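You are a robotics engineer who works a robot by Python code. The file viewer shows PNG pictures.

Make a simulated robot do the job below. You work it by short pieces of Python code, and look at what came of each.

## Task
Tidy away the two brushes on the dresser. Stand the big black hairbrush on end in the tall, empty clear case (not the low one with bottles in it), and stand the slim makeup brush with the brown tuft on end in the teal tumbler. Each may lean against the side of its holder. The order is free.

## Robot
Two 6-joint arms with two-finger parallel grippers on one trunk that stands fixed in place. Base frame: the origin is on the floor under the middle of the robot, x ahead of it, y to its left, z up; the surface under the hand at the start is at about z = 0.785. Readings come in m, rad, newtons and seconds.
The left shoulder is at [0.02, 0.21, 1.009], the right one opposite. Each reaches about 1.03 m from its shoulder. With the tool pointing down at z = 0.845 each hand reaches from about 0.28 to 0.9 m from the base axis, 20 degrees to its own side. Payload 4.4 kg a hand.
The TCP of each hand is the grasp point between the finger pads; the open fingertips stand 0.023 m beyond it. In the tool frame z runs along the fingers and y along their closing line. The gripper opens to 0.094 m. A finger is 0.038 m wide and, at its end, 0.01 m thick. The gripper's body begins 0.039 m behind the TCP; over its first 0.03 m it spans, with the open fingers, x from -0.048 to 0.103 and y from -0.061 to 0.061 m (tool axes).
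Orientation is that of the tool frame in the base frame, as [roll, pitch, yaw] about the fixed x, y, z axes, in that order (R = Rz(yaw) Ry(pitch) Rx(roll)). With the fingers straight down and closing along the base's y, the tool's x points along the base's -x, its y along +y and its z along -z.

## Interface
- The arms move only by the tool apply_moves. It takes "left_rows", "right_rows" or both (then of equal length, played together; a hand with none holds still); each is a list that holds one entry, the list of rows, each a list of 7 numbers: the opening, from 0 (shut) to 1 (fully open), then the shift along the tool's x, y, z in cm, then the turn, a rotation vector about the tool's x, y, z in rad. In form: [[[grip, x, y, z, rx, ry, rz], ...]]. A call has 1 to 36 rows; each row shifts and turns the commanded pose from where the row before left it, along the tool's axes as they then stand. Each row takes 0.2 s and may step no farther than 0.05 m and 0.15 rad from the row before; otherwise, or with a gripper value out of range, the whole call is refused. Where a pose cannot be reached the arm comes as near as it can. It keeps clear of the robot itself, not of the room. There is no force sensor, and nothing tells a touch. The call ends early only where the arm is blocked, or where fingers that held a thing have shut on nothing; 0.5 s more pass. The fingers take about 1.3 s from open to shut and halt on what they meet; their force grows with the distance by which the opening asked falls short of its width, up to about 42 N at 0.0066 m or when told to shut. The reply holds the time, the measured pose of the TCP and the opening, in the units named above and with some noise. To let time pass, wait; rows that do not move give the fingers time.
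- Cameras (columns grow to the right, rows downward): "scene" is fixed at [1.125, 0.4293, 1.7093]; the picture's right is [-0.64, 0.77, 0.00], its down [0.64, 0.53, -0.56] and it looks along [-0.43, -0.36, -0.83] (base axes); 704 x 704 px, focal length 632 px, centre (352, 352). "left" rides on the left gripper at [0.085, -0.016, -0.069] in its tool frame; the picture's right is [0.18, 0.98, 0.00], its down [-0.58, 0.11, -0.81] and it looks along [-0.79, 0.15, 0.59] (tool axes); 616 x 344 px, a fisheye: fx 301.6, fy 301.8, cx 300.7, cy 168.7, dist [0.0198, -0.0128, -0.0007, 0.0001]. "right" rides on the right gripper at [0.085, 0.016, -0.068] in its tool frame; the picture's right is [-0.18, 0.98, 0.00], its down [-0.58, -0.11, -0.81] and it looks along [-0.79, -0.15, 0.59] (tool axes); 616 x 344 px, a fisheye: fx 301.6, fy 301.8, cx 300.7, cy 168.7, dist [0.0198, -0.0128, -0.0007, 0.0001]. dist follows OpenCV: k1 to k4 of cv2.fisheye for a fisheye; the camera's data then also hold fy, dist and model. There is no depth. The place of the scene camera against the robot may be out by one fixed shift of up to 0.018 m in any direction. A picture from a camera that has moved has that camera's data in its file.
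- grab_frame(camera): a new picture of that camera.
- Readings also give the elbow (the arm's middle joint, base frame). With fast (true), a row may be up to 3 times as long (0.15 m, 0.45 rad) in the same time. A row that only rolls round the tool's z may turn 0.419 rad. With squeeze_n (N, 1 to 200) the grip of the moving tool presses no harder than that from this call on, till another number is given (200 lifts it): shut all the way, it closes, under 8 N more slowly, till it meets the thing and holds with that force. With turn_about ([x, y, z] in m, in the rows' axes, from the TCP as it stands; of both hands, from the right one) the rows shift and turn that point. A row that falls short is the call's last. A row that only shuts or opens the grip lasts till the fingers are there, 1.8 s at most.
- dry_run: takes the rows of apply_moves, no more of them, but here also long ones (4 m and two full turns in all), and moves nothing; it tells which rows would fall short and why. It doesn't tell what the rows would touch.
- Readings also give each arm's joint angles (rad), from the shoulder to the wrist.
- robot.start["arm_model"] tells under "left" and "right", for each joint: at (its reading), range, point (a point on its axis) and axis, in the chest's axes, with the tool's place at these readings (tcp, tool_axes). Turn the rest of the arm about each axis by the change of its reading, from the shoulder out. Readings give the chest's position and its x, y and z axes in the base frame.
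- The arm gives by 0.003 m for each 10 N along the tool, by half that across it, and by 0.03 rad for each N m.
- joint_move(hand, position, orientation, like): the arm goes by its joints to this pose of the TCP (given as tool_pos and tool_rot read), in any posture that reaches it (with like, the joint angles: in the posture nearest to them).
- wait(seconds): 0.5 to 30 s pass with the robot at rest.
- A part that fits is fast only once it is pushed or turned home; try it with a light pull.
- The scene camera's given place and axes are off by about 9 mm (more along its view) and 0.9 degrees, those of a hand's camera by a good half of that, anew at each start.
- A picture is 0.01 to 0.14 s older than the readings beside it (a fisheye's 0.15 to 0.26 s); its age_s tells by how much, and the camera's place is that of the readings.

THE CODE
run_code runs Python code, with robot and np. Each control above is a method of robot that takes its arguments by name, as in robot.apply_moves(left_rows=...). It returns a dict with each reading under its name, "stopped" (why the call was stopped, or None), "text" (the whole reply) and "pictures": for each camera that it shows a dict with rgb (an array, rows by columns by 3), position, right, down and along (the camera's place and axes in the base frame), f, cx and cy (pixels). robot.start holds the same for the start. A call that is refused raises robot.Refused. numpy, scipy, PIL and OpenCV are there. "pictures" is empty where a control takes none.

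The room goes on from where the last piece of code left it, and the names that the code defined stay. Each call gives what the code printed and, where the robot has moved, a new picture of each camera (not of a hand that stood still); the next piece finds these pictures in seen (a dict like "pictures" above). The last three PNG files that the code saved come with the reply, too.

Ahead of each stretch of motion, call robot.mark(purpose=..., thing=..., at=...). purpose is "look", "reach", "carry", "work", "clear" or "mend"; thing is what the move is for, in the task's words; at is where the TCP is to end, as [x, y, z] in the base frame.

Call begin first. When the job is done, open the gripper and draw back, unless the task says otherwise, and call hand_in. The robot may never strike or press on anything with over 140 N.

Request:
begin()

```text
The code runs in /workdir/runs/start0.
t: 0.0
left_tool_pos: [0.5642, 0.1883, 1.1123]
left_tool_rot: [-3.139, 0.0, -3.141]
left_grip_width: 0.094
left_joint angles: [-0.328, 0.384, 0.0, 1.812, -0.372, 1.091, 0.525]
left_elbow: [0.2217, 0.2887, 1.4257]
right_tool_pos: [0.5713, -0.2133, 1.1993]
right_tool_rot: [3.141, 0.0, 3.141]
right_grip_width: 0.0939
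right_joint angles: [-0.337, 0.339, 0.0, 1.623, -0.34, 1.316, 0.447]
right_elbow: [0.2037, -0.2949, 1.4318]
chest position: [-0.0002, -0.0008, 1.0089]
chest axes: [[1.0, 0.0, 0.0], [0.0, 1.0, 0.0], [0.0, 0.0, 1.0]]
at 0 s; pictures: scene, right, left
```

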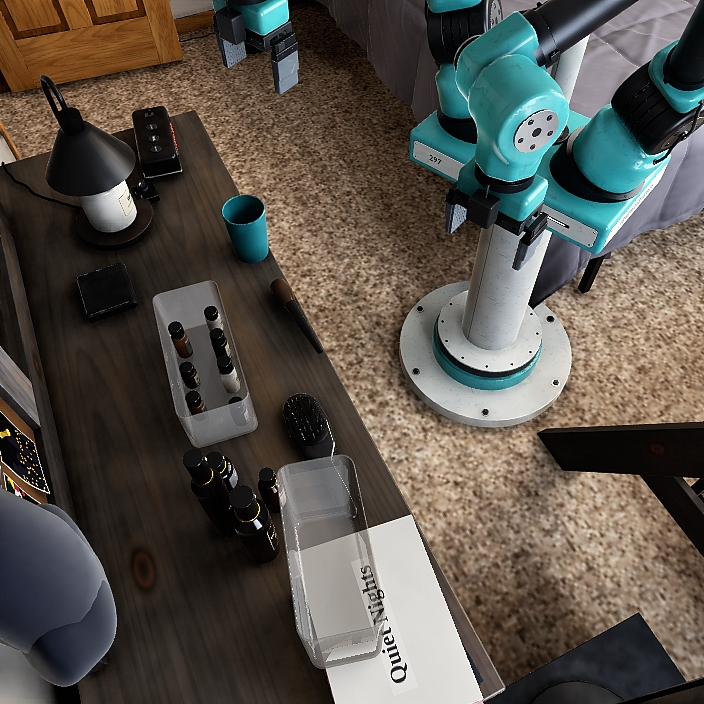

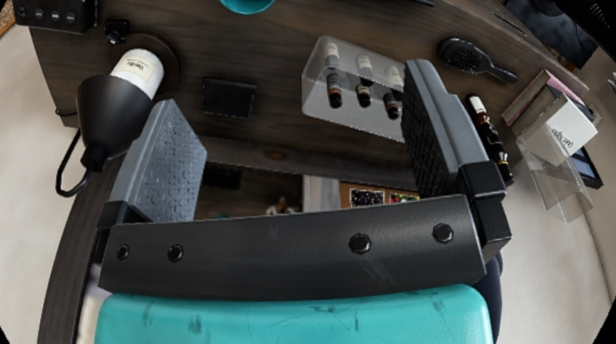

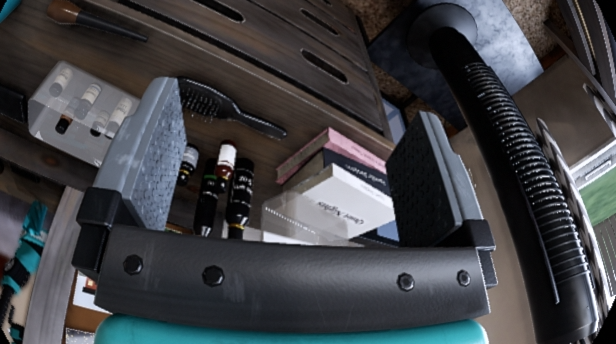

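```python
from PIL import Image
import json
S=robot.start
print(S.keys())
for k,p in S['pictures'].items():
    print(k,{a:(b if a!='rgb' else b.shape) for a,b in p.items()})
print(S['arm_model'])
def crop(p,box,s,name):
    im=Image.fromarray(p['rgb']).crop(box)
    im=im.resize((im.width*s,im.height*s),Image.BICUBIC); im.save(name)
sc=S['pictures']['scene']
crop(sc,(170,370,510,704),3,'a.png')
crop(sc,(200,180,360,380),5,'b.png')
crop(S['pictures']['left'],(0,0,616,344),2,'c.png')
```

```text
dict_keys(['stopped', 'text', 't', 'left_tool_pos', 'left_tool_rot', 'left_grip_width', 'left_joint angles', 'left_elbow', 'right_tool_pos', 'right_tool_rot', 'right_grip_width', 'right_joint angles', 'right_elbow', 'chest position', 'chest axes', 'pictures', 'arm_model'])
scene {'position': array([1.125 , 0.4293, 1.7093]), 'right': array([-0.639 ,  0.7692,  0.    ]), 'down': array([ 0.6372,  0.5293, -0.5602]), 'along': array([-0.4309, -0.358 , -0.8284]), 'f': 631.8, 'cx': 352.0, 'cy': 352.0, 'age_s': 0.075, 'rgb': (704, 704, 3)}
right {'position': array([ 0.4857, -0.1958,  1.2673]), 'right': array([ 1.862e-01,  9.825e-01, -3.000e-04]), 'down': array([ 0.5813, -0.11  ,  0.8062]), 'along': array([ 0.7921, -0.1502, -0.5916]), 'f': 301.6, 'cx': 300.7, 'cy': 168.7, 'fy': 301.8, 'dist': array([ 0.0198, -0.0128, -0.0007,  0.0001]), 'model': 'fisheye', 'age_s': 0.211, 'rgb': (344, 616, 3)}
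left {'position': array([0.4789, 0.1716, 1.1785]), 'right': array([-0.1838,  0.983 , -0.0019]), 'down': array([0.5836, 0.1107, 0.8045]), 'along': array([ 0.791 ,  0.1468, -0.5941]), 'f': 301.6, 'cx': 300.7, 'cy': 168.7, 'fy': 301.8, 'dist': array([ 0.0198, -0.0128, -0.0007,  0.0001]), 'model': 'fisheye', 'age_s': 0.195, 'rgb': (344, 616, 3)}
{'left': {'at': [-0.32777, 0.3845, 0.0, 1.81165, -0.37228, 1.09153, 0.52482], 'range': [[-2.25147, 2.25147], [-1.46608, 2.05949], [0.0, 0.0], [0.03491, 2.56563], [-2.86234, 2.86234], [-2.00713, 2.00713], [-3.00197, 3.00197]], 'point': [[0.02, 0.1484, -0.1677], [0.02, 0.2096, 0.0], [0.0698, 0.2383, 0.128], [0.2221, 0.2884, 0.4163], [0.3358, 0.2397, 0.3956], [0.5645, 0.1885, 0.2795], [0.5645, 0.1883, 0.2095]], 'axis': [[0.0, 0.3429, 0.9394], [0.322, 0.8893, -0.3246], [0.0, 0.0, 0.0], [0.322, 0.8893, -0.3246], [-0.7676, 0.4459, 0.4604], [0.5015, 0.8652, -0.0019], [0.0002, 0.0021, 1.0]], 'slides': [False, False, False, False, False, False, False], 'tcp': [0.5645, 0.1881, 0.1025], 'tool_axes': [[-1.0, 0.0005, 0.0002], [0.0005, 1.0, -0.0021], [-0.0002, -0.0021, -1.0]]}, 'right': {'at': [-0.33702, 0.3379, 0.0, 1.62333, -0.34104, 1.31528, 0.44663], 'range': [[-2.25147, 2.25147], [-1.46608, 2.05949], [0.0, 0.0], [0.03491, 2.56563], [-2.86234, 2.86234], [-2.00713, 2.00713], [-3.00197, 3.00197]], 'point': [[0.02, -0.1484, -0.1677], [0.02, -0.2096, 0.0], [0.0639, -0.2406, 0.1296], [0.2028, -0.296, 0.4236], [0.321, -0.2547, 0.4311], [0.5713, -0.2131, 0.3674], [0.5713, -0.2131, 0.2974]], 'axis': [[0.0, 0.3429, -0.9394], [-0.3307, 0.8865, 0.3236], [0.0, 0.0, 0.0], [-0.3307, 0.8865, 0.3236], [0.8727, 0.4178, -0.2527], [-0.4318, 0.902, 0.0], [0.0, 0.0, -1.0]], 'slides': [False, False, False, False, False, False, False], 'tcp': [0.5713, -0.2131, 0.1904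], 'tool_axes': [[-1.0, 0.0001, 0.0], [0.0001, 1.0, 0.0], [0.0, 0.0, -1.0]]}}
at 0 s; pictures: a.png, b.png, c.png
```

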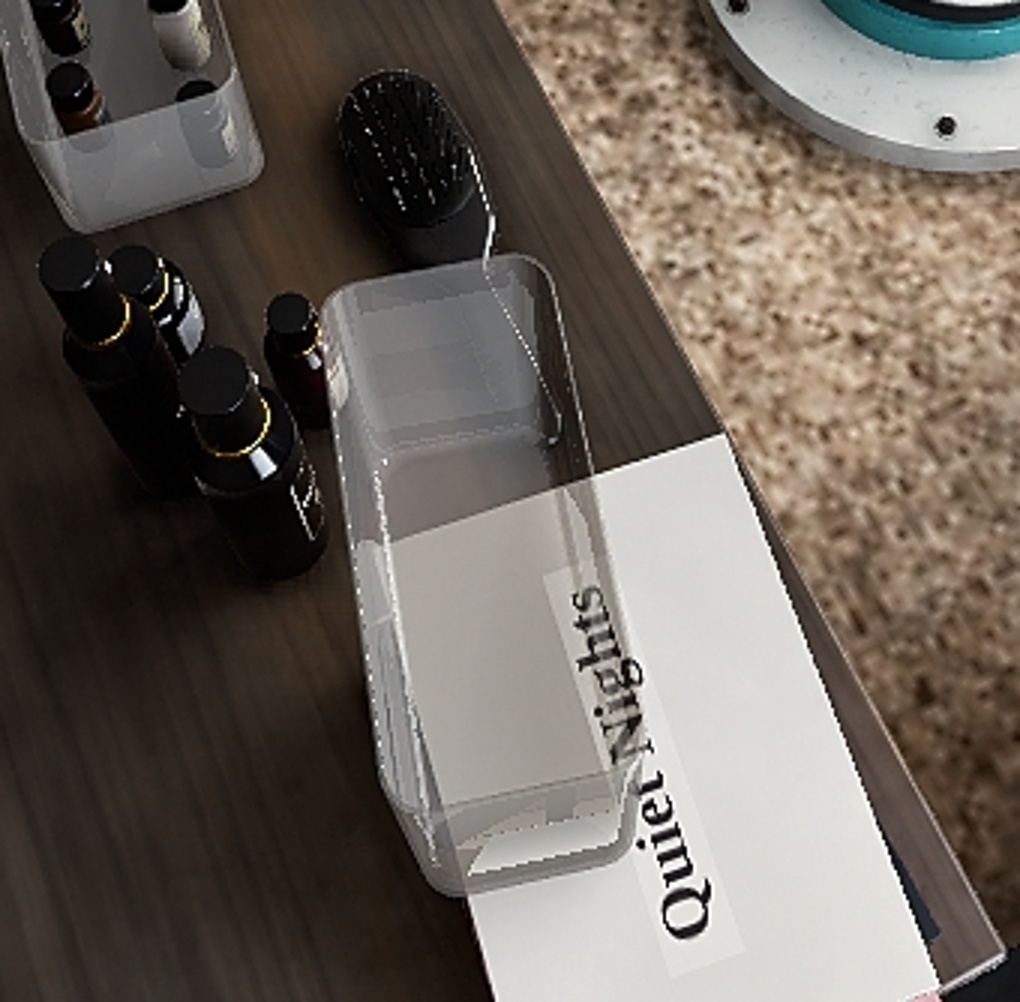

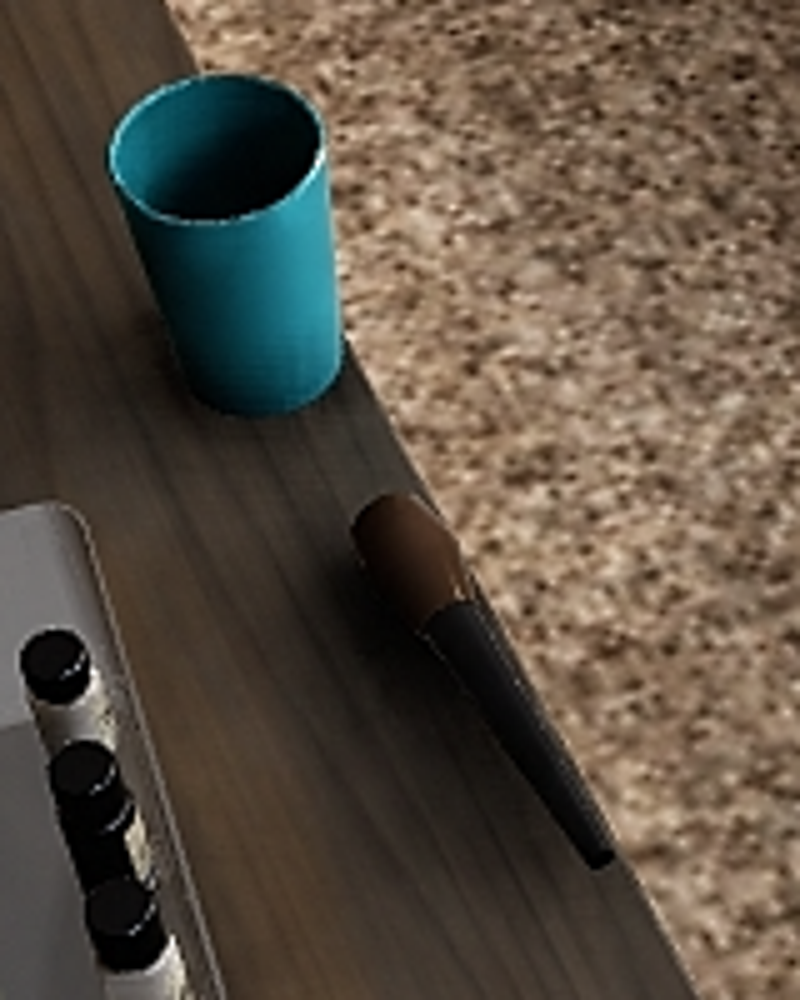

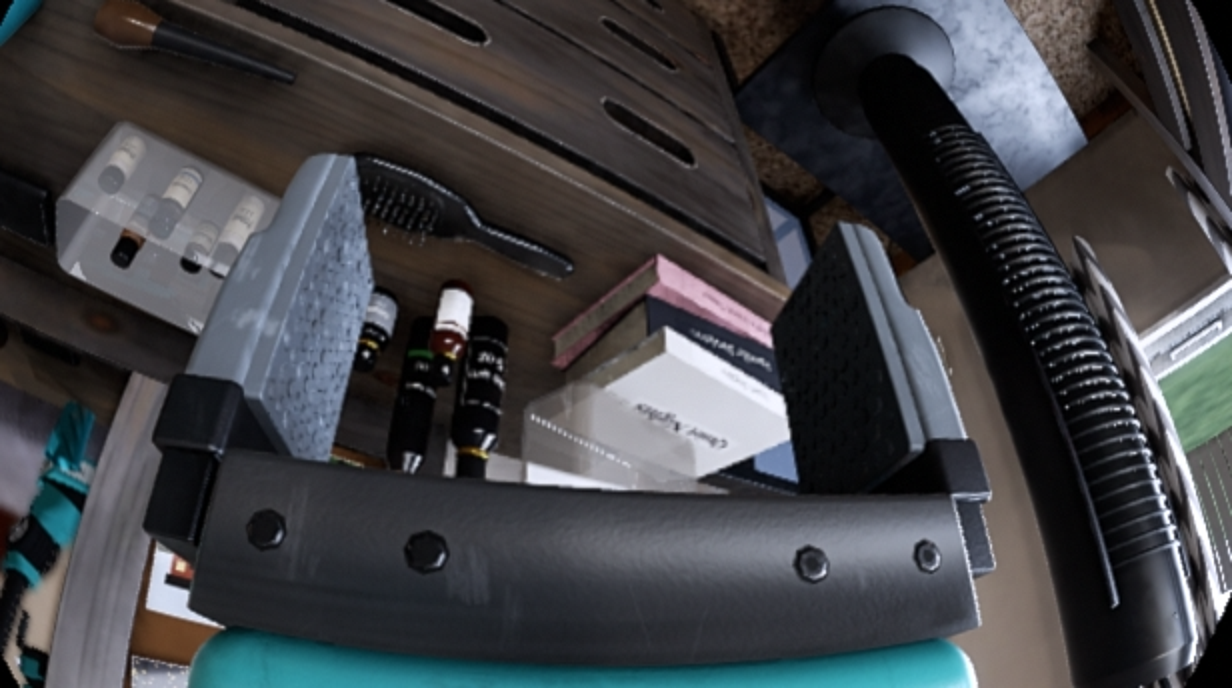

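```python
import cv2
from scipy.spatial.transform import Rotation as Rot
from scipy.optimize import least_squares
def ray(p,u,v):
    if 'dist' in p:
        K=np.array([[p['f'],0,p['cx']],[0,p['fy'],p['cy']],[0,0,1]])
        x=(u-p['cx'])/p['f']; y=(v-p['cy'])/p['fy']; td=np.hypot(x,y); t=td
        k=p['dist']
        for _ in range(20):
            t=td/(1+k[0]*t**2+k[1]*t**4+k[2]*t**6+k[3]*t**8)
        d=np.array([x/td*np.sin(t),y/td*np.sin(t),np.cos(t)])
    else:
        d=np.array([(u-p['cx'])/p['f'],(v-p['cy'])/p['f'],1.])
    w=d[0]*p['right']+d[1]*p['down']+d[2]*p['along']
    return np.array(p['position']),w/np.linalg.norm(w)
def proj(p,X):
    d=np.array(X)-p['position']
    x,y,z=d@p['right'],d@p['down'],d@p['along']
    if 'dist' in p:
        r=np.hypot(x,y);t=np.arctan2(r,z);k=p['dist']
        td=t*(1+k[0]*t**2+k[1]*t**4+k[2]*t**6+k[3]*t**8)
        return np.stack([p['cx']+p['f']*td*x/r,p['cy']+p['fy']*td*y/r],-1)
    return np.stack([p['cx']+p['f']*x/z,p['cy']+p['f']*y/z],-1)
def onz(p,u,v,z):
    o,d=ray(p,u,v);return o+d*(z-o[2])/d[2]
def tri(*obs):
    A=np.zeros((3,3));b=np.zeros(3);rs=[ray(*o) for o in obs]
    for o,d in rs:
        M=np.eye(3)-np.outer(d,d);A+=M;b+=M@o
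    X=np.linalg.solve(A,b)
    return X,[round(float(np.linalg.norm(np.cross(X-o,d))),4) for o,d in rs]
np.set_printoptions(precision=4,suppress=True)
L0=S['pictures']['left'];R0=S['pictures']['right']
def crop(p,box,s,name,g=1.0):
    a=(255*(p['rgb']/255.)**g).astype(np.uint8)
    im=Image.fromarray(a).crop(box)
    im=im.resize((im.width*s,im.height*s),Image.BICUBIC); im.save(name)
crop(R0,(416,20,616,240),5,'a.png',0.8)
crop(L0,(230,110,420,260),6,'b.png',0.8)
crop(L0,(20,0,320,160),4,'c.png',0.7)
```

```text
at 0 s; pictures: a.png, b.png, c.png
```

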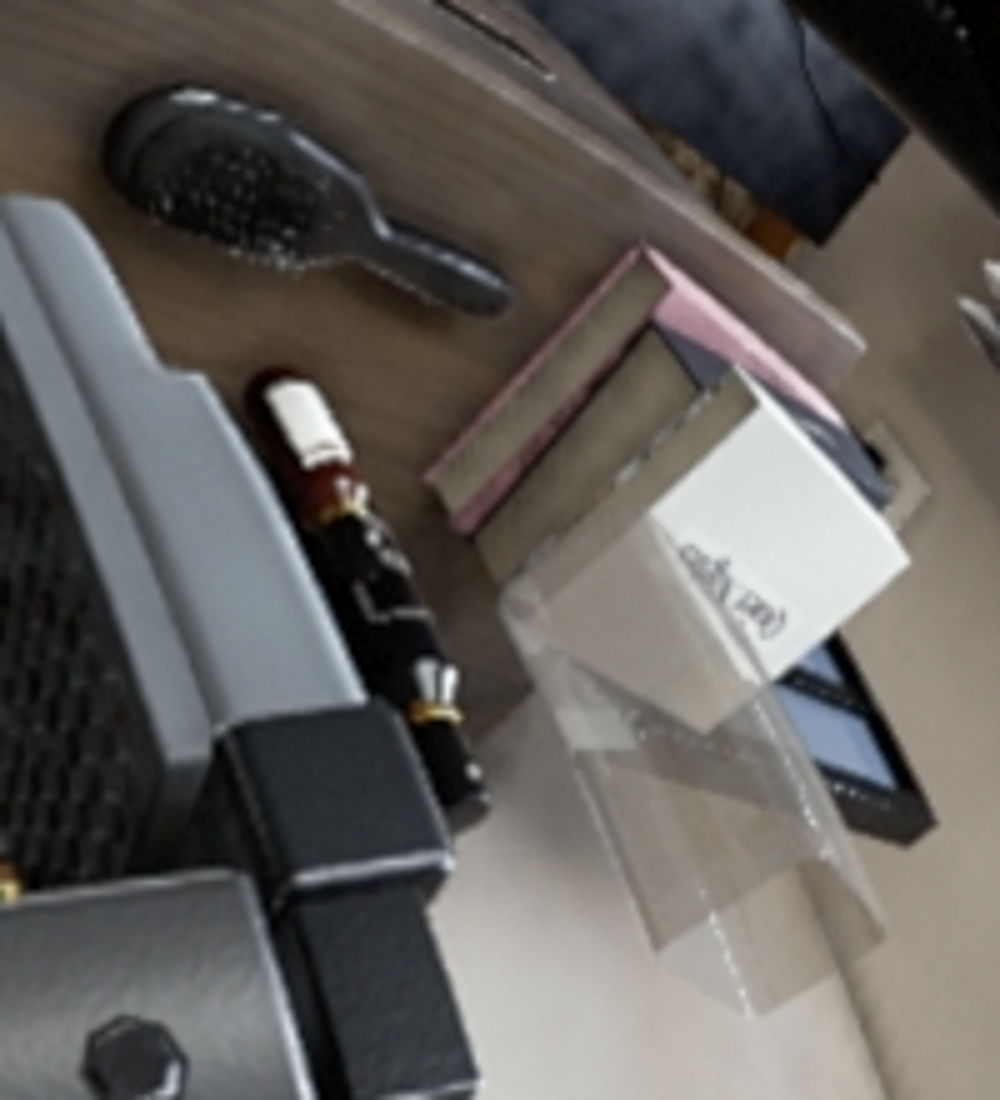

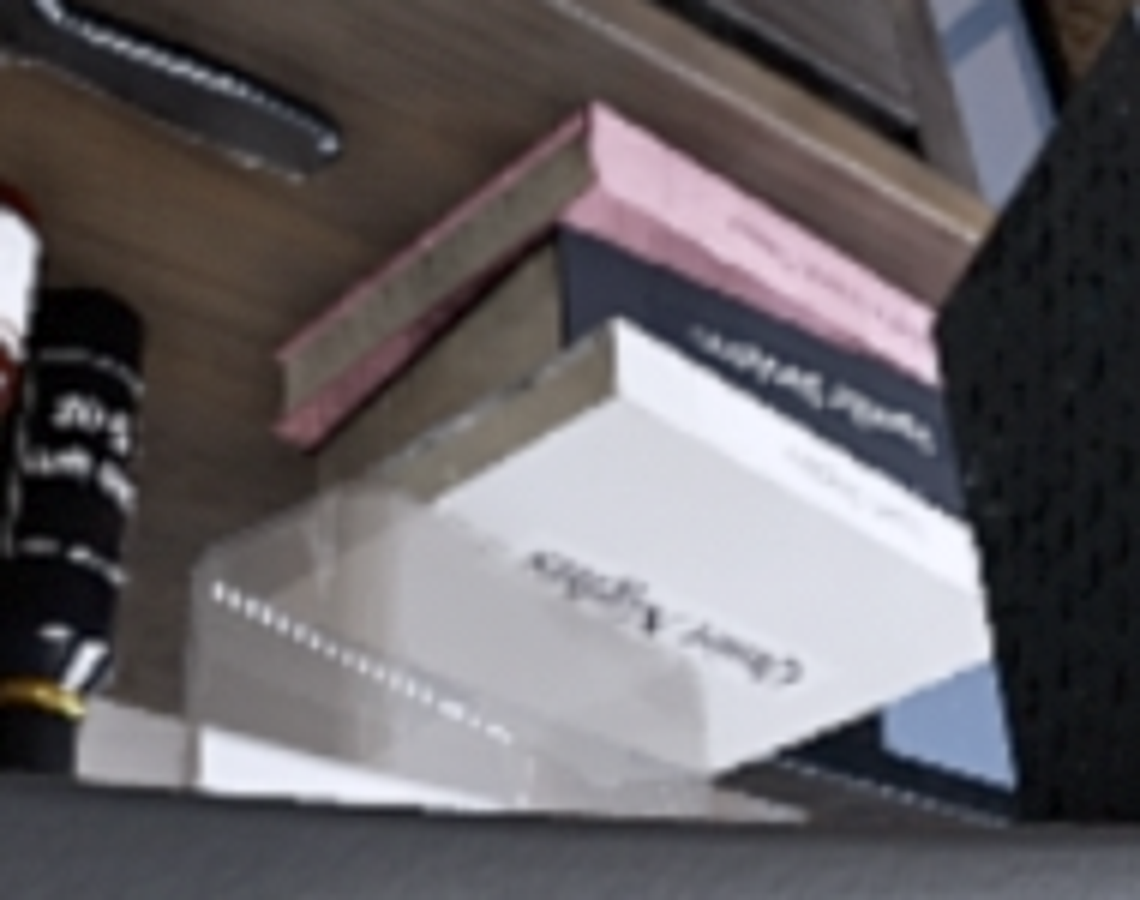

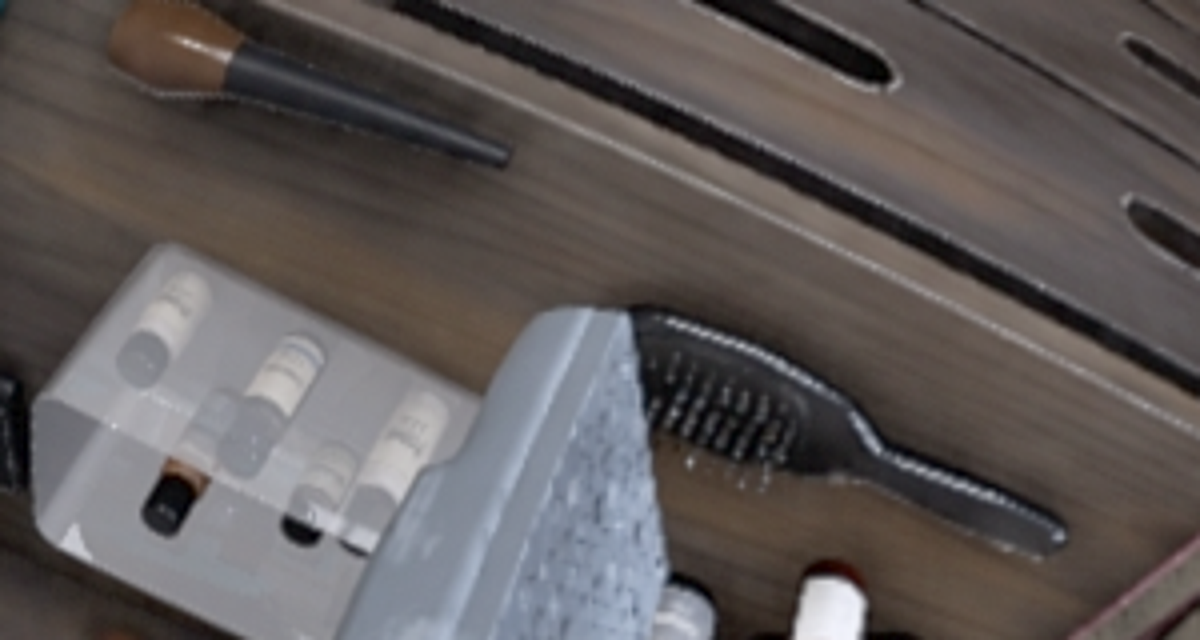

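```python
def c(box,s,x,y): return (box[0]+(x+.5)/s-.5,box[1]+(y+.5)/s-.5)
sa=lambda x,y:(sc,*c((170,370),3,x,y)); sb=lambda x,y:(sc,*c((200,180),5,x,y))
ra=lambda x,y:(R0,*c((416,20),5,x,y)); lb=lambda x,y:(L0,*c((230,110),6,x,y)); lc=lambda x,y:(L0,*c((20,0),4,x,y))
print('book corner',tri(sa(724,435),lb(617,397),ra(757,403)))
print('book corner LR',tri(lb(617,397),ra(757,403)))
print('book corner2',tri(sa(940,992),ra(910,560)))
print('mk tip',tri(sb(601,860),lc(510,155)))
print('mk ferrule',tri(sb(447,612),lc(235,68)))
print('mk tuft',tri(sb(378,505),lc(112,30)))
print('hb tip',tri(ra(512,298),lc(1065,545)))
print('hb tip3',tri(ra(512,298),lc(1065,545),sa(535,448)))
print('hb head',tri(ra(105,135),sa(378,75)))
print('case top -y far',tri(ra(655,950),sa(325,295)))
print('case top -y near',tri(ra(820,855),sa(540,252)))
print('case top +y near',tri(ra(885,938),sa(642,770)))
print('case top +y far',tri(ra(752,1018),sa(390,815)))
print('case bot -y far',tri(ra(500,603),sa(378,455),lb(200,552)))
print('case bot -y near',tri(ra(648,508),sa(545,425),lb(375,478)))
print('dresser corner',tri(ra(863,347),sa(1004,955)))
for n,(u,v) in dict(e1=(195,111),e2=(269,247),e3=(336,375),e4=(410,512),e5=(504,688)).items(): print(n,onz(sc,u,v,0.785))
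print('tumbler base',onz(*sb(258,355),0.785))
for z in (0.87,0.89,0.91): print(z,onz(*sb(217,147),z),onz(*sb(108,155),z),onz(*sb(327,140),z))
```

```text
book corner (array([0.8569, 0.2969, 0.8948]), [0.0087, 0.0059, 0.0068])
book corner LR (array([0.862 , 0.2948, 0.8924]), [0.0044, 0.0044])
book corner2 (array([0.9752, 0.4939, 0.8878]), [0.0043, 0.0043])
mk tip (array([ 0.6955, -0.0022,  0.8192]), [0.0038, 0.0038])
mk ferrule (array([ 0.6542, -0.1091,  0.8269]), [0.0018, 0.0018])
mk tuft (array([ 0.6333, -0.1632,  0.8272]), [0.0026, 0.0026])
hb tip (array([0.8839, 0.2184, 0.7973]), [0.0046, 0.0046])
hb tip3 (array([0.8841, 0.2194, 0.7966]), [0.0046, 0.0049, 0.0016])
hb head (array([0.7824, 0.009 , 0.796 ]), [0.0103, 0.0103])
case top -y far (array([0.9622, 0.1867, 1.07  ]), [0.0021, 0.0021])
case top -y near (array([0.9015, 0.2363, 1.0733]), [0.0031, 0.0031])
case top +y near (array([1.0158, 0.3736, 1.0684]), [0.003, 0.003])
case top +y far (array([1.0756, 0.3217, 1.0682]), [0.0022, 0.0022])
case bot -y far (array([0.9605, 0.1898, 0.8996]), [0.0056, 0.0053, 0.0018])
case bot -y near (array([0.9023, 0.2388, 0.9045]), [0.0004, 0.0036, 0.0033])
dresser corner (array([0.9265, 0.5152, 0.7766]), [0.0067, 0.0067])
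e1 [ 0.3504 -0.7     0.785 ]
e2 [ 0.5557 -0.2583  0.785 ]
e3 [0.6987 0.0392 0.785 ]
e4 [0.8124 0.2832 0.785 ]
e5 [0.9233 0.5184 0.785 ]
tumbler base [ 0.5853 -0.2787  0.785 ]
0.87 [ 0.5689 -0.301   0.87  ] [ 0.5983 -0.3296  0.87  ] [ 0.5395 -0.2716  0.87  ]
0.89 [ 0.5821 -0.2836  0.89  ] [ 0.6108 -0.3115  0.89  ] [ 0.5535 -0.2549  0.89  ]
0.91 [ 0.5954 -0.2662  0.91  ] [ 0.6234 -0.2935  0.91  ] [ 0.5674 -0.2382  0.91  ]
at 0 s; pictures: none, as the robot has not moved
```

```python
crop(sc,(400,0,620,290),4,'a.png',0.7)
crop(sc,(60,240,360,580),3,'b.png',0.55)
crop(R0,(180,0,430,150),5,'c.png',0.65)
```

```text
at 0 s; pictures: a.png, b.png, c.png
```

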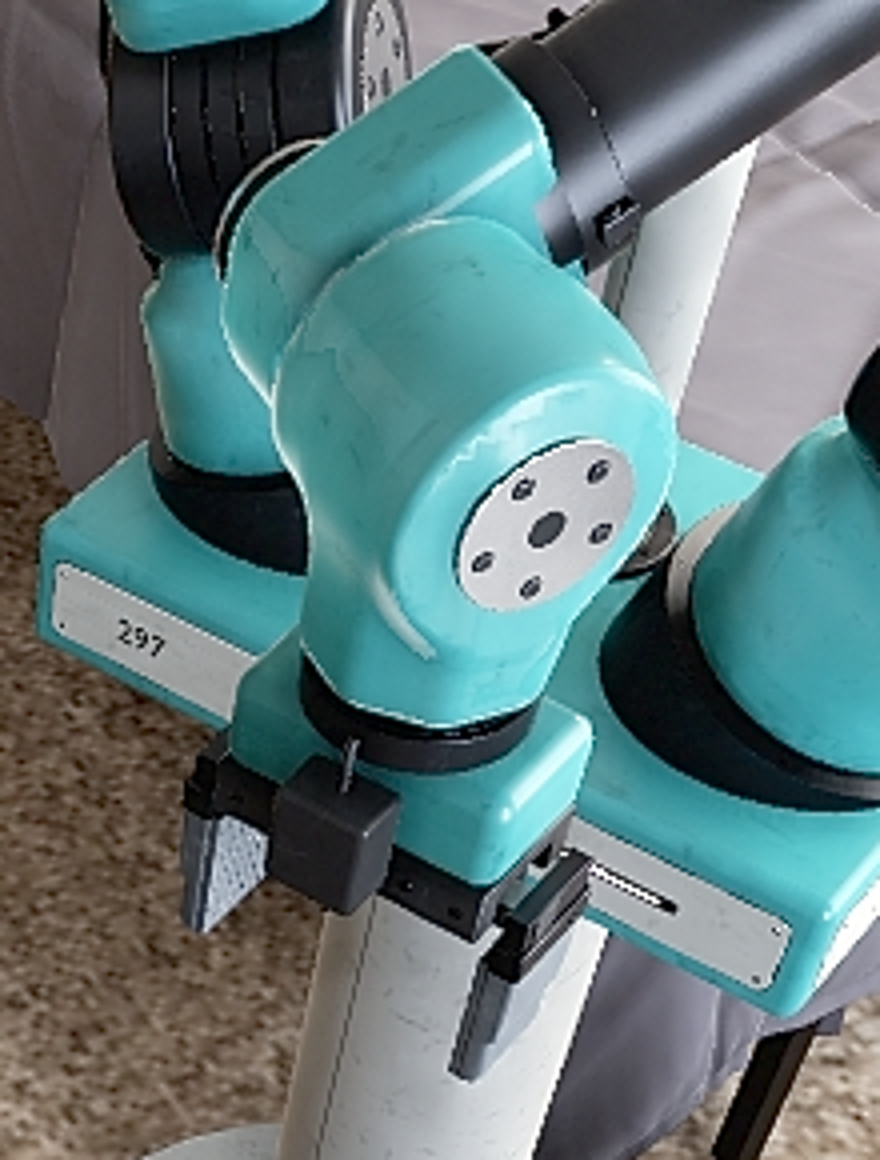

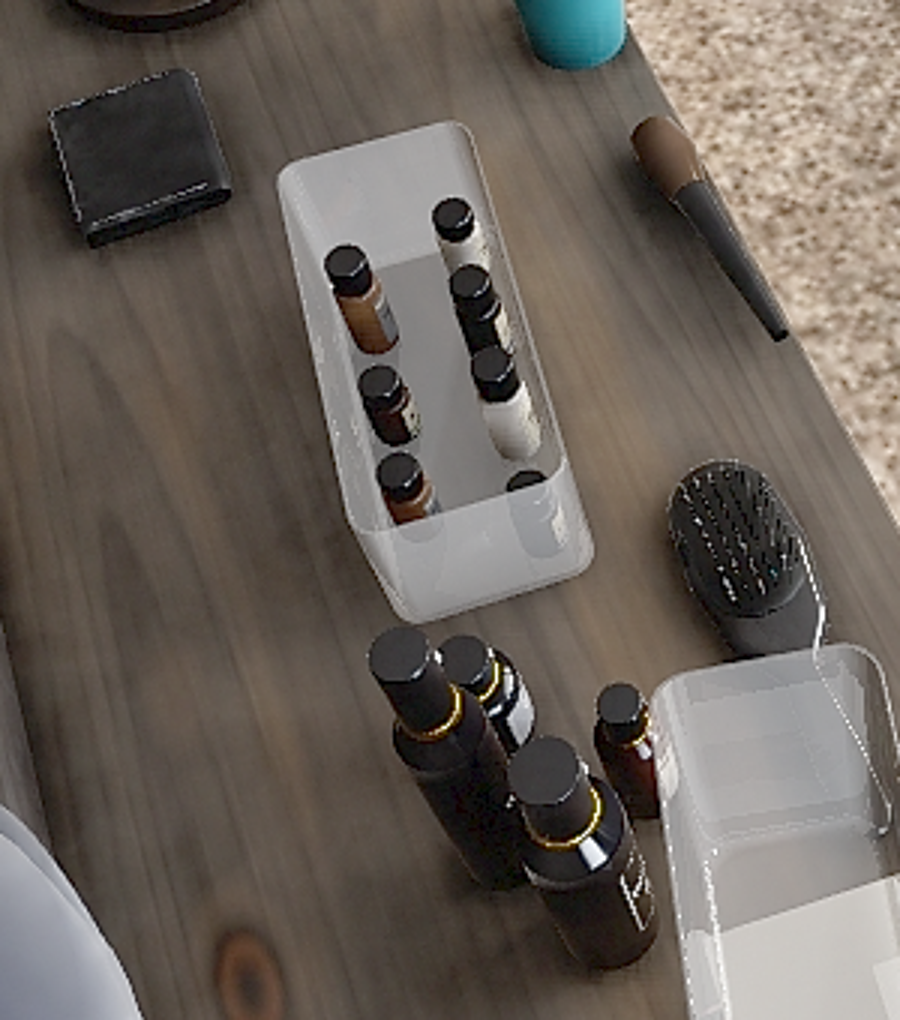

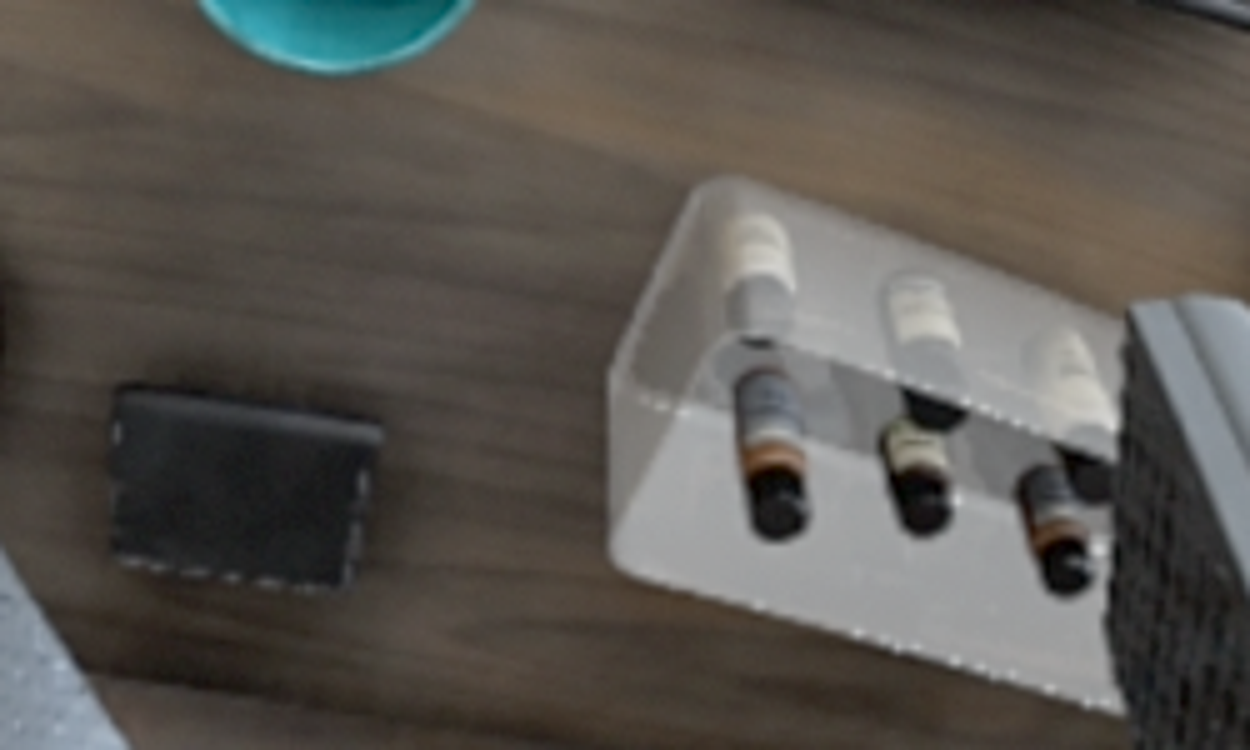

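```python
crop(sc,(195,0,325,110),8,'a.png',0.7)
crop(sc,(260,380,380,530),7,'b.png',0.5)
crop(L0,(160,60,310,250),6,'c.png',0.6)
```

```text
at 0 s; pictures: a.png, b.png, c.png
```

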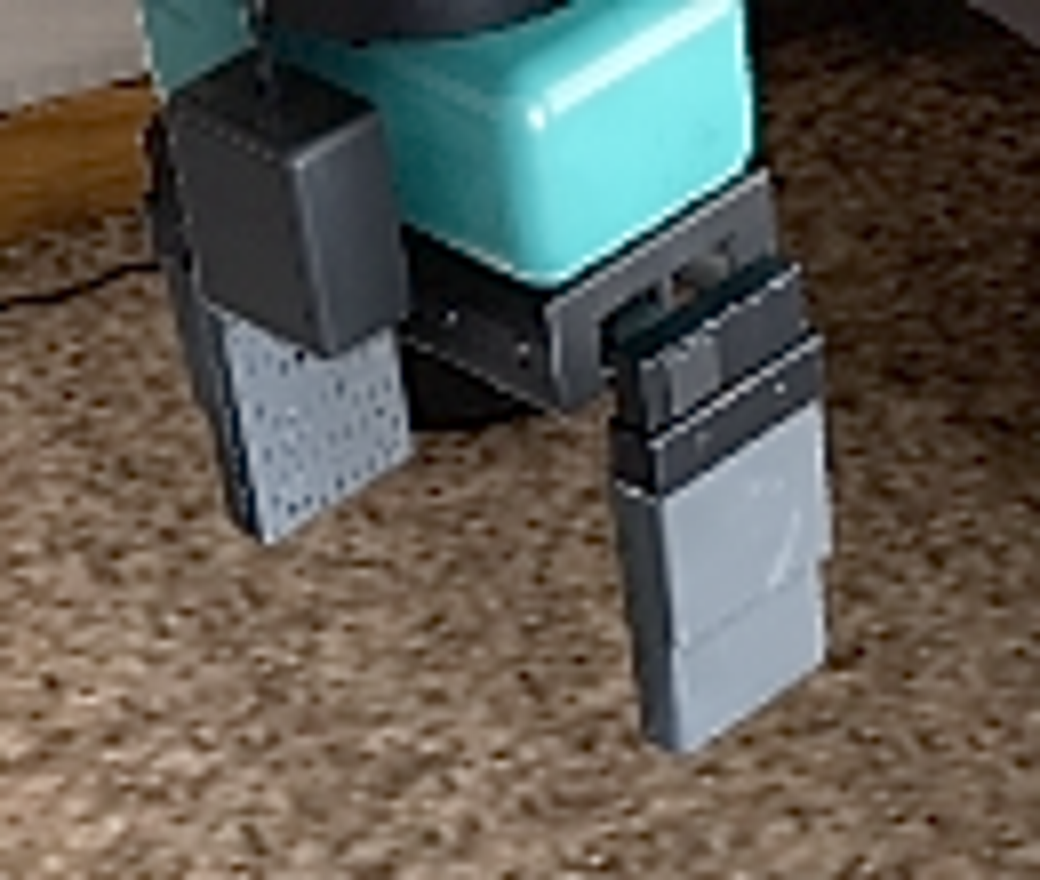

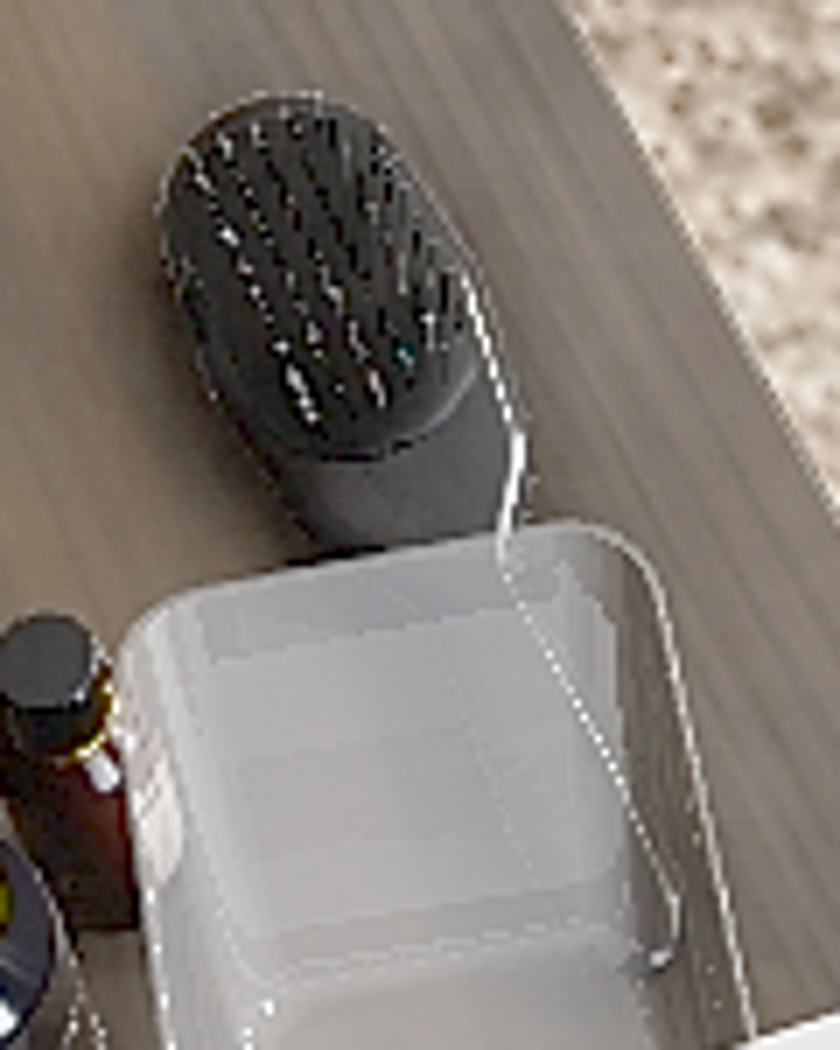

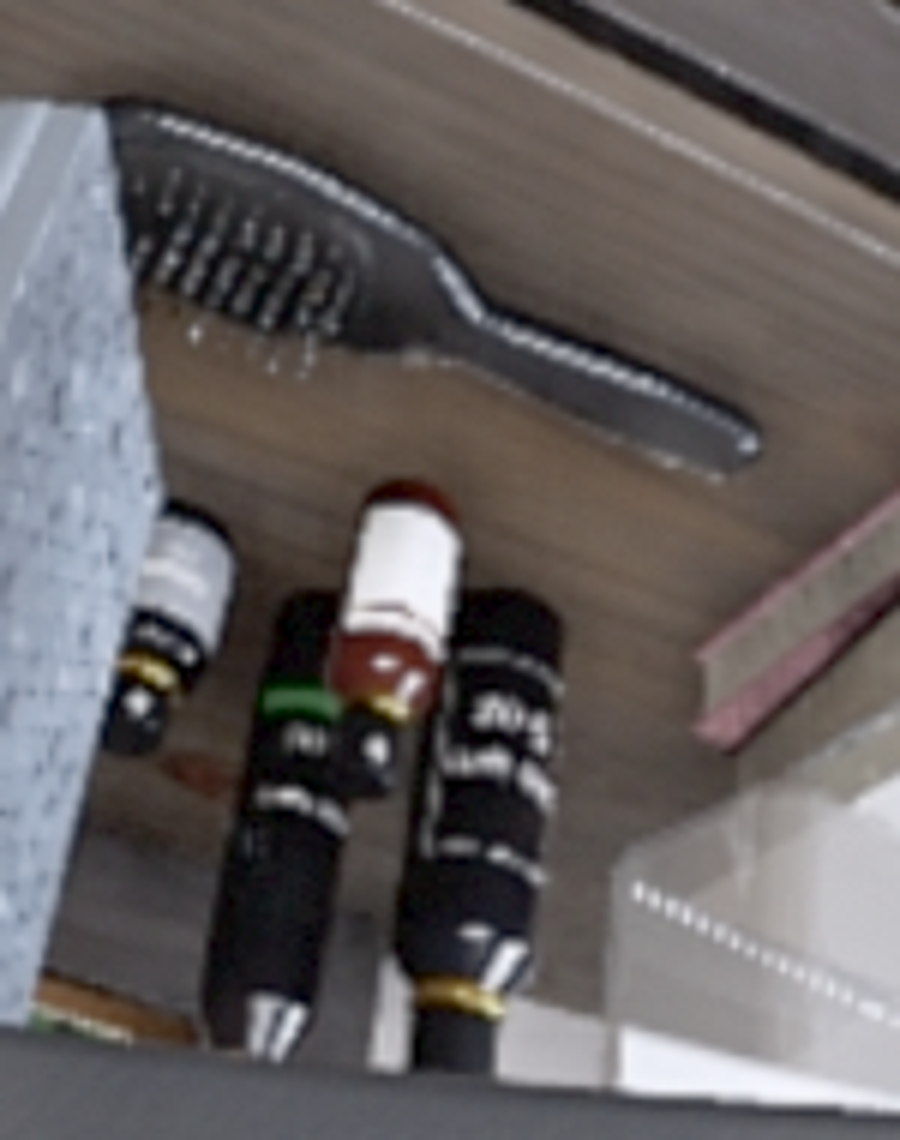

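```python
def Rm(rpy): return Rot.from_euler('xyz',rpy).as_matrix()
def tag(p,cam,rd=None):
    p['cam']=cam
    if rd is not None:
        p['T']=np.array(rd[cam+'_tool_pos']);p['R']=Rm(rd[cam+'_tool_rot'])
    return p
tag(sc,'scene');tag(L0,'left',S);tag(R0,'right',S)
CAL={k:np.zeros(6) for k in('scene','left','right')}
def cor(p,cal=None):
    e=(cal or CAL)[p['cam']]
    A=np.stack([p['right'],p['down'],p['along']],1)
    q=dict(p);q['position']=p['position']+A@e[:3]
    B=A@Rot.from_rotvec(e[3:]).as_matrix()
    q['right'],q['down'],q['along']=B.T
    return q
def V(p,box,s): return lambda x,y:(p,*c(box,s,x,y))
s3=V(sc,(60,240),3);r5=V(R0,(180,0),5);sg=V(sc,(195,0),8);sl=V(sc,(400,0),4);l6=V(L0,(160,60),6);s7=V(sc,(260,380),7)
F=dict(
 book=[sa(724,435),lb(617,397),ra(757,403)],
 book2=[sa(940,992),ra(910,560)],
 bookb=[lb(613,318),ra(735,367)],
 pink1=[lb(594,101),ra(642,243)],
 pink2=[lb(277,355),ra(424,476)],
 pink3=[lb(276,432),ra(449,523)],
 mktip=[sb(601,860),lc(508,155)],
 mkfer=[sb(447,618),lc(237,68)],
 hbtip=[ra(505,305),lc(1055,548),s7(630,975)],
 cap1=[s3(346,260),r5(780,520),lc(165,515)],
 cap2=[s3(379,381),r5(922,513),lc(301,527)],
 cap3=[s3(398,468),r5(1068,575)],
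 cap4=[s3(453,213),r5(760,325),lc(141,367)],
 cap5=[s3(470,281),r5(938,408),lc(242,457)],
 cap6=[s3(620,702),l6(362,778)],
 cap7=[s3(464,656),l6(132,738)],
 cap8=[s3(545,770),ra(460,808)],
 knot=[s3(250,985),l6(195,775)],
 wal1=[s3(50,112),r5(113,560)],
 wal2=[s3(87,230),r5(350,588)],
 dcorner=[ra(863,347),sa(1004,955)],
)
def tp(p,x): return p['T']+p['R']@np.array(x)
KN=[(sg(268,545),tp(R0,(-.019,-.047,.023))),(sg(412,457),tp(R0,(.019,-.047,.023))),(sg(678,755),tp(R0,(-.019,.057,.023))),(sg(826,660),tp(R0,(.019,.057,.023))),
    (sl(200,933),tp(L0,(-.019,-.047,.023))),(sl(472,1082),tp(L0,(-.019,.057,.023)))]
for (p,u,v),X in KN: print((u,v),proj(p,X))
for p in (L0,R0):
    print([proj(p,tp(p,(x,y,.023))) for x in(.019,-.019) for y in(-.047,.047)])
crop(L0,(130,60,470,260),3,'a.png',0.6)
crop(R0,(130,40,470,240),3,'b.png',0.6)
```

```text
(228.0625, 67.6875) [222.2176  72.0578]
(246.0625, 56.6875) [240.9046  60.607 ]
(279.3125, 93.9375) [274.0302  99.6655]
(297.8125, 82.0625) [292.5493  87.2356]
(449.625, 232.875) [444.6251 240.1999]
(517.625, 270.125) [511.0282 277.975 ]
[array([185.7884,  68.979 ]), array([424.3815, 104.6848]), array([193.1714, 137.5535]), array([388.9291, 160.6766])]
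[array([177.6999, 102.001 ]), array([413.0398,  66.0046]), array([212.7715, 157.6609]), array([406.504, 134.278])]
at 0 s; pictures: a.png, b.png
```

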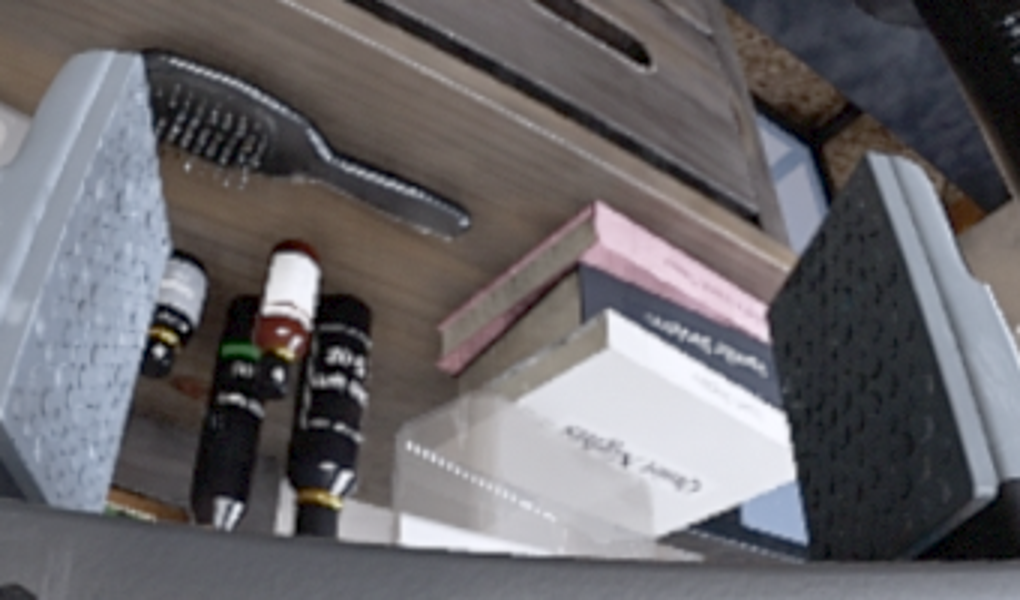

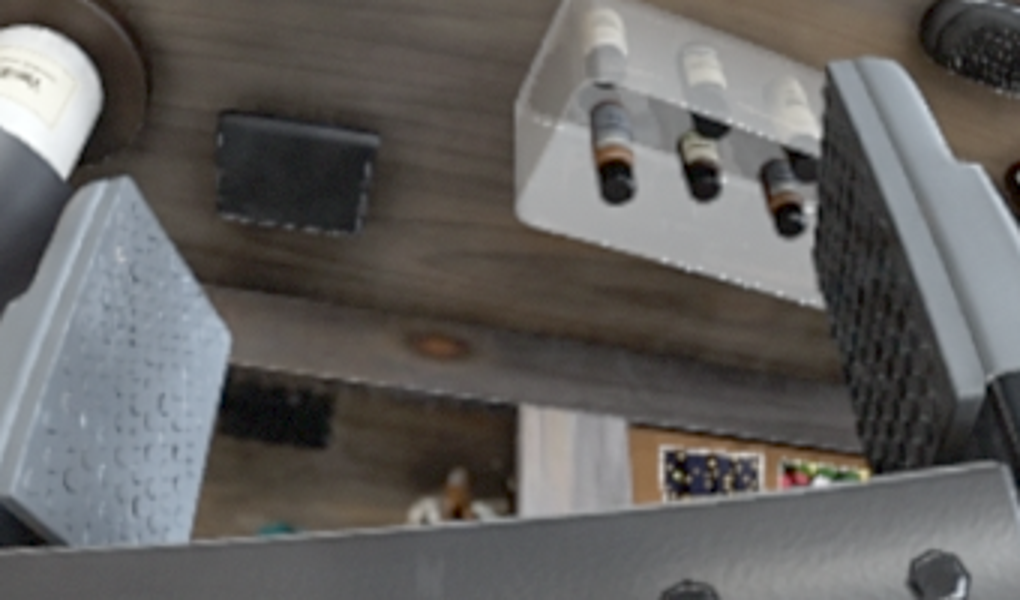

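```python
lf=V(L0,(130,60),3);rf=V(R0,(130,40),3)
# finger corners: (obs, picture giving the tool pose, sx, y)
FK=[(sg(268,545),R0,-1,-.047),(sg(412,457),R0,1,-.047),(sg(678,755),R0,-1,.057),(sg(826,660),R0,1,.057),(sl(200,933),L0,-1,-.047),(sl(472,1082),L0,-1,.057),
 (lf(141,53),L0,1,-.047),(lf(868,152),L0,1,.047),(lf(170,246),L0,-1,-.047),(lf(767,310),L0,-1,.047),
 (rf(131,177),R0,1,-.047),(rf(828,64),R0,1,.047),(rf(231,337),R0,-1,-.047),(rf(814,255),R0,-1,.047)]
ZP={'knot':0,'pink1':0,'pink2':0,'dcorner':0}
def BA(verbose=True):
    global CAL,PT,ZT,FW
    names=list(F);X0=np.concatenate([tri(*[(cor(p),u,v) for p,u,v in F[n]])[0] for n in names])
    def un(x): return dict(scene=x[:6],left=x[6:12],right=x[12:18]),x[18:21],x[21:].reshape(-1,3)
    def res(x):
        cal,ex,X=un(x);r=[];cache={}
        def cp(p):
            if id(p) not in cache: cache[id(p)]=cor(p,cal)
            return cache[id(p)]
        for n,P in zip(names,X):
            for p,u,v in F[n]: r+=list((proj(cp(p),P)-(u,v))/0.7)
            if n in ZP: r.append((P[2]-ex[2]-ZP[n])/0.001)
        for (p,u,v),q,sx,y in FK: r+=list((proj(cp(p),tp(q,(sx*ex[0],y,ex[1])))-(u,v))/1.0)
        r+=list(cal['scene']/[.009,.009,.012,.01,.01,.01])
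        for k in('left','right'): r+=list(cal[k]/[.003,.003,.004,.006,.006,.006])
        r+=[(ex[0]-.018)/.002,(ex[1]-.023)/.001,(ex[2]-.785)/.004]
        return np.array(r)
    s=least_squares(res,np.concatenate([CAL['scene'],CAL['left'],CAL['right'],[.018,.023,.785],X0]),loss='soft_l1',x_scale=0.01)
    CAL,ex,X=un(s.x);PT=dict(zip(names,X));ZT=ex[2];FW=ex
    print(CAL,ex,s.cost)
    if verbose:
        for n in names: print(n,PT[n],[np.round(proj(cor(p),PT[n])-(u,v),1).tolist() for p,u,v in F[n]])
        print([np.round(proj(cor(p),tp(q,(sx*ex[0],y,ex[1])))-(u,v),1).tolist() for (p,u,v),q,sx,y in FK])
BA()
def T(*obs): return tri(*[(cor(p),u,v) for p,u,v in obs])
def Z(o,z): return onz(cor(o[0]),o[1],o[2],z)
print('case top -y far',T(ra(655,950),sa(325,295)))
print('case top -y near',T(ra(820,855),sa(540,252)))
print('case top +y near',T(ra(885,938),sa(642,770)))
print('case top +y far',T(ra(752,1018),sa(390,815)))
print('case bot -y far',T(ra(500,603),sa(378,455),lb(200,552)))
print('case bot -y near',T(ra(648,508),sa(545,425),lb(375,478)))
print('mk tuft',T(sb(378,505),lc(112,30)))
```

```text
{'scene': array([ 0.0086,  0.0046,  0.0004, -0.0038, -0.0208,  0.0066]), 'left': array([ 0.003 , -0.0022,  0.0008, -0.0016, -0.0022,  0.0055]), 'right': array([ 0.0027,  0.0024, -0.    , -0.0028, -0.0007,  0.0042])} [0.018  0.0228 0.782 ] 28.58626158521964
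book [0.8651 0.2991 0.8929] [[-1.3, -0.1], [0.6, -0.4], [0.8, 0.1]]
book2 [0.9838 0.4928 0.8921] [[0.0, -0.0], [-0.1, 0.0]]
bookb [0.863  0.2979 0.8696] [[0.1, 0.6], [-0.2, -0.9]]
pink1 [0.8653 0.2989 0.7822] [[0.3, 0.4], [-1.0, -0.7]]
pink2 [1.0139 0.2172 0.7822] [[0.3, -0.1], [-0.5, -0.0]]
pink3 [1.0131 0.2175 0.8166] [[-0.0, -0.2], [0.1, 0.2]]
mktip [ 0.7041 -0.0116  0.8011] [[-0.2, -0.2], [0.3, -0.0]]
mkfer [ 0.662  -0.1233  0.8042] [[0.1, 0.1], [-0.1, 0.0]]
hbtip [0.895  0.218  0.7935] [[-1.2, 0.6], [0.2, -0.0], [0.4, -0.1]]
cap1 [ 0.8492 -0.1984  0.8659] [[-0.1, 0.3], [0.3, -0.3], [-0.8, 0.1]]
cap2 [ 0.8824 -0.1442  0.8366] [[-0.1, 0.0], [0.3, 0.3], [-0.2, -0.5]]
cap3 [ 0.9149 -0.0886  0.8461] [[0.2, 0.0], [-0.1, 0.1]]
cap4 [ 0.7804 -0.1946  0.8426] [[-0.7, 0.2], [0.8, -0.6], [-0.7, -0.0]]
cap5 [ 0.8132 -0.139   0.8599] [[-0.2, 0.2], [0.5, 0.1], [-0.4, -0.4]]
cap6 [0.9445 0.112  0.8922] [[-0.0, -0.0], [0.0, -0.0]]
cap7 [0.9709 0.03   0.8714] [[0.3, 0.3], [-0.8, 0.1]]
cap8 [1.0037 0.1445 0.9799] [[0.2, 0.0], [-0.3, 0.2]]
knot [1.138  0.0311 0.7815] [[-0.2, -0.5], [6.3, 0.5]]
wal1 [ 0.8699 -0.4824  0.8019] [[-0.1, -0.1], [0.1, -0.1]]
wal2 [ 0.9121 -0.3874  0.8005] [[0.2, 0.1], [-0.2, 0.3]]
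dcorner [0.9358 0.5133 0.7819] [[0.5, 0.0], [-0.1, -0.0]]
[[0.3, -0.2], [-0.1, -0.2], [0.5, 0.2], [-0.5, 0.1], [1.8, -0.1], [0.8, -0.3], [0.6, 0.1], [-0.8, -0.1], [0.2, -0.3], [-0.2, 0.3], [-0.3, -0.0], [-0.1, -0.3], [0.2, -0.4], [0.1, 1.8]]
case top -y far (array([0.9713, 0.1897, 1.073 ]), [0.0001, 0.0001])
case top -y near (array([0.9105, 0.2391, 1.0761]), [0.0003, 0.0003])
case top +y near (array([1.0236, 0.3754, 1.0725]), [0.0009, 0.0009])
case top +y far (array([1.0833, 0.3238, 1.0725]), [0.0007, 0.0007])
case bot -y far (array([0.9697, 0.1911, 0.8974]), [0.0034, 0.001, 0.0033])
case bot -y near (array([0.9109, 0.2404, 0.9024]), [0.005, 0.0027, 0.0044])
mk tuft (array([ 0.6391, -0.1807,  0.8049]), [0.0007, 0.0007])
at 0 s; pictures: none, as the robot has not moved
```

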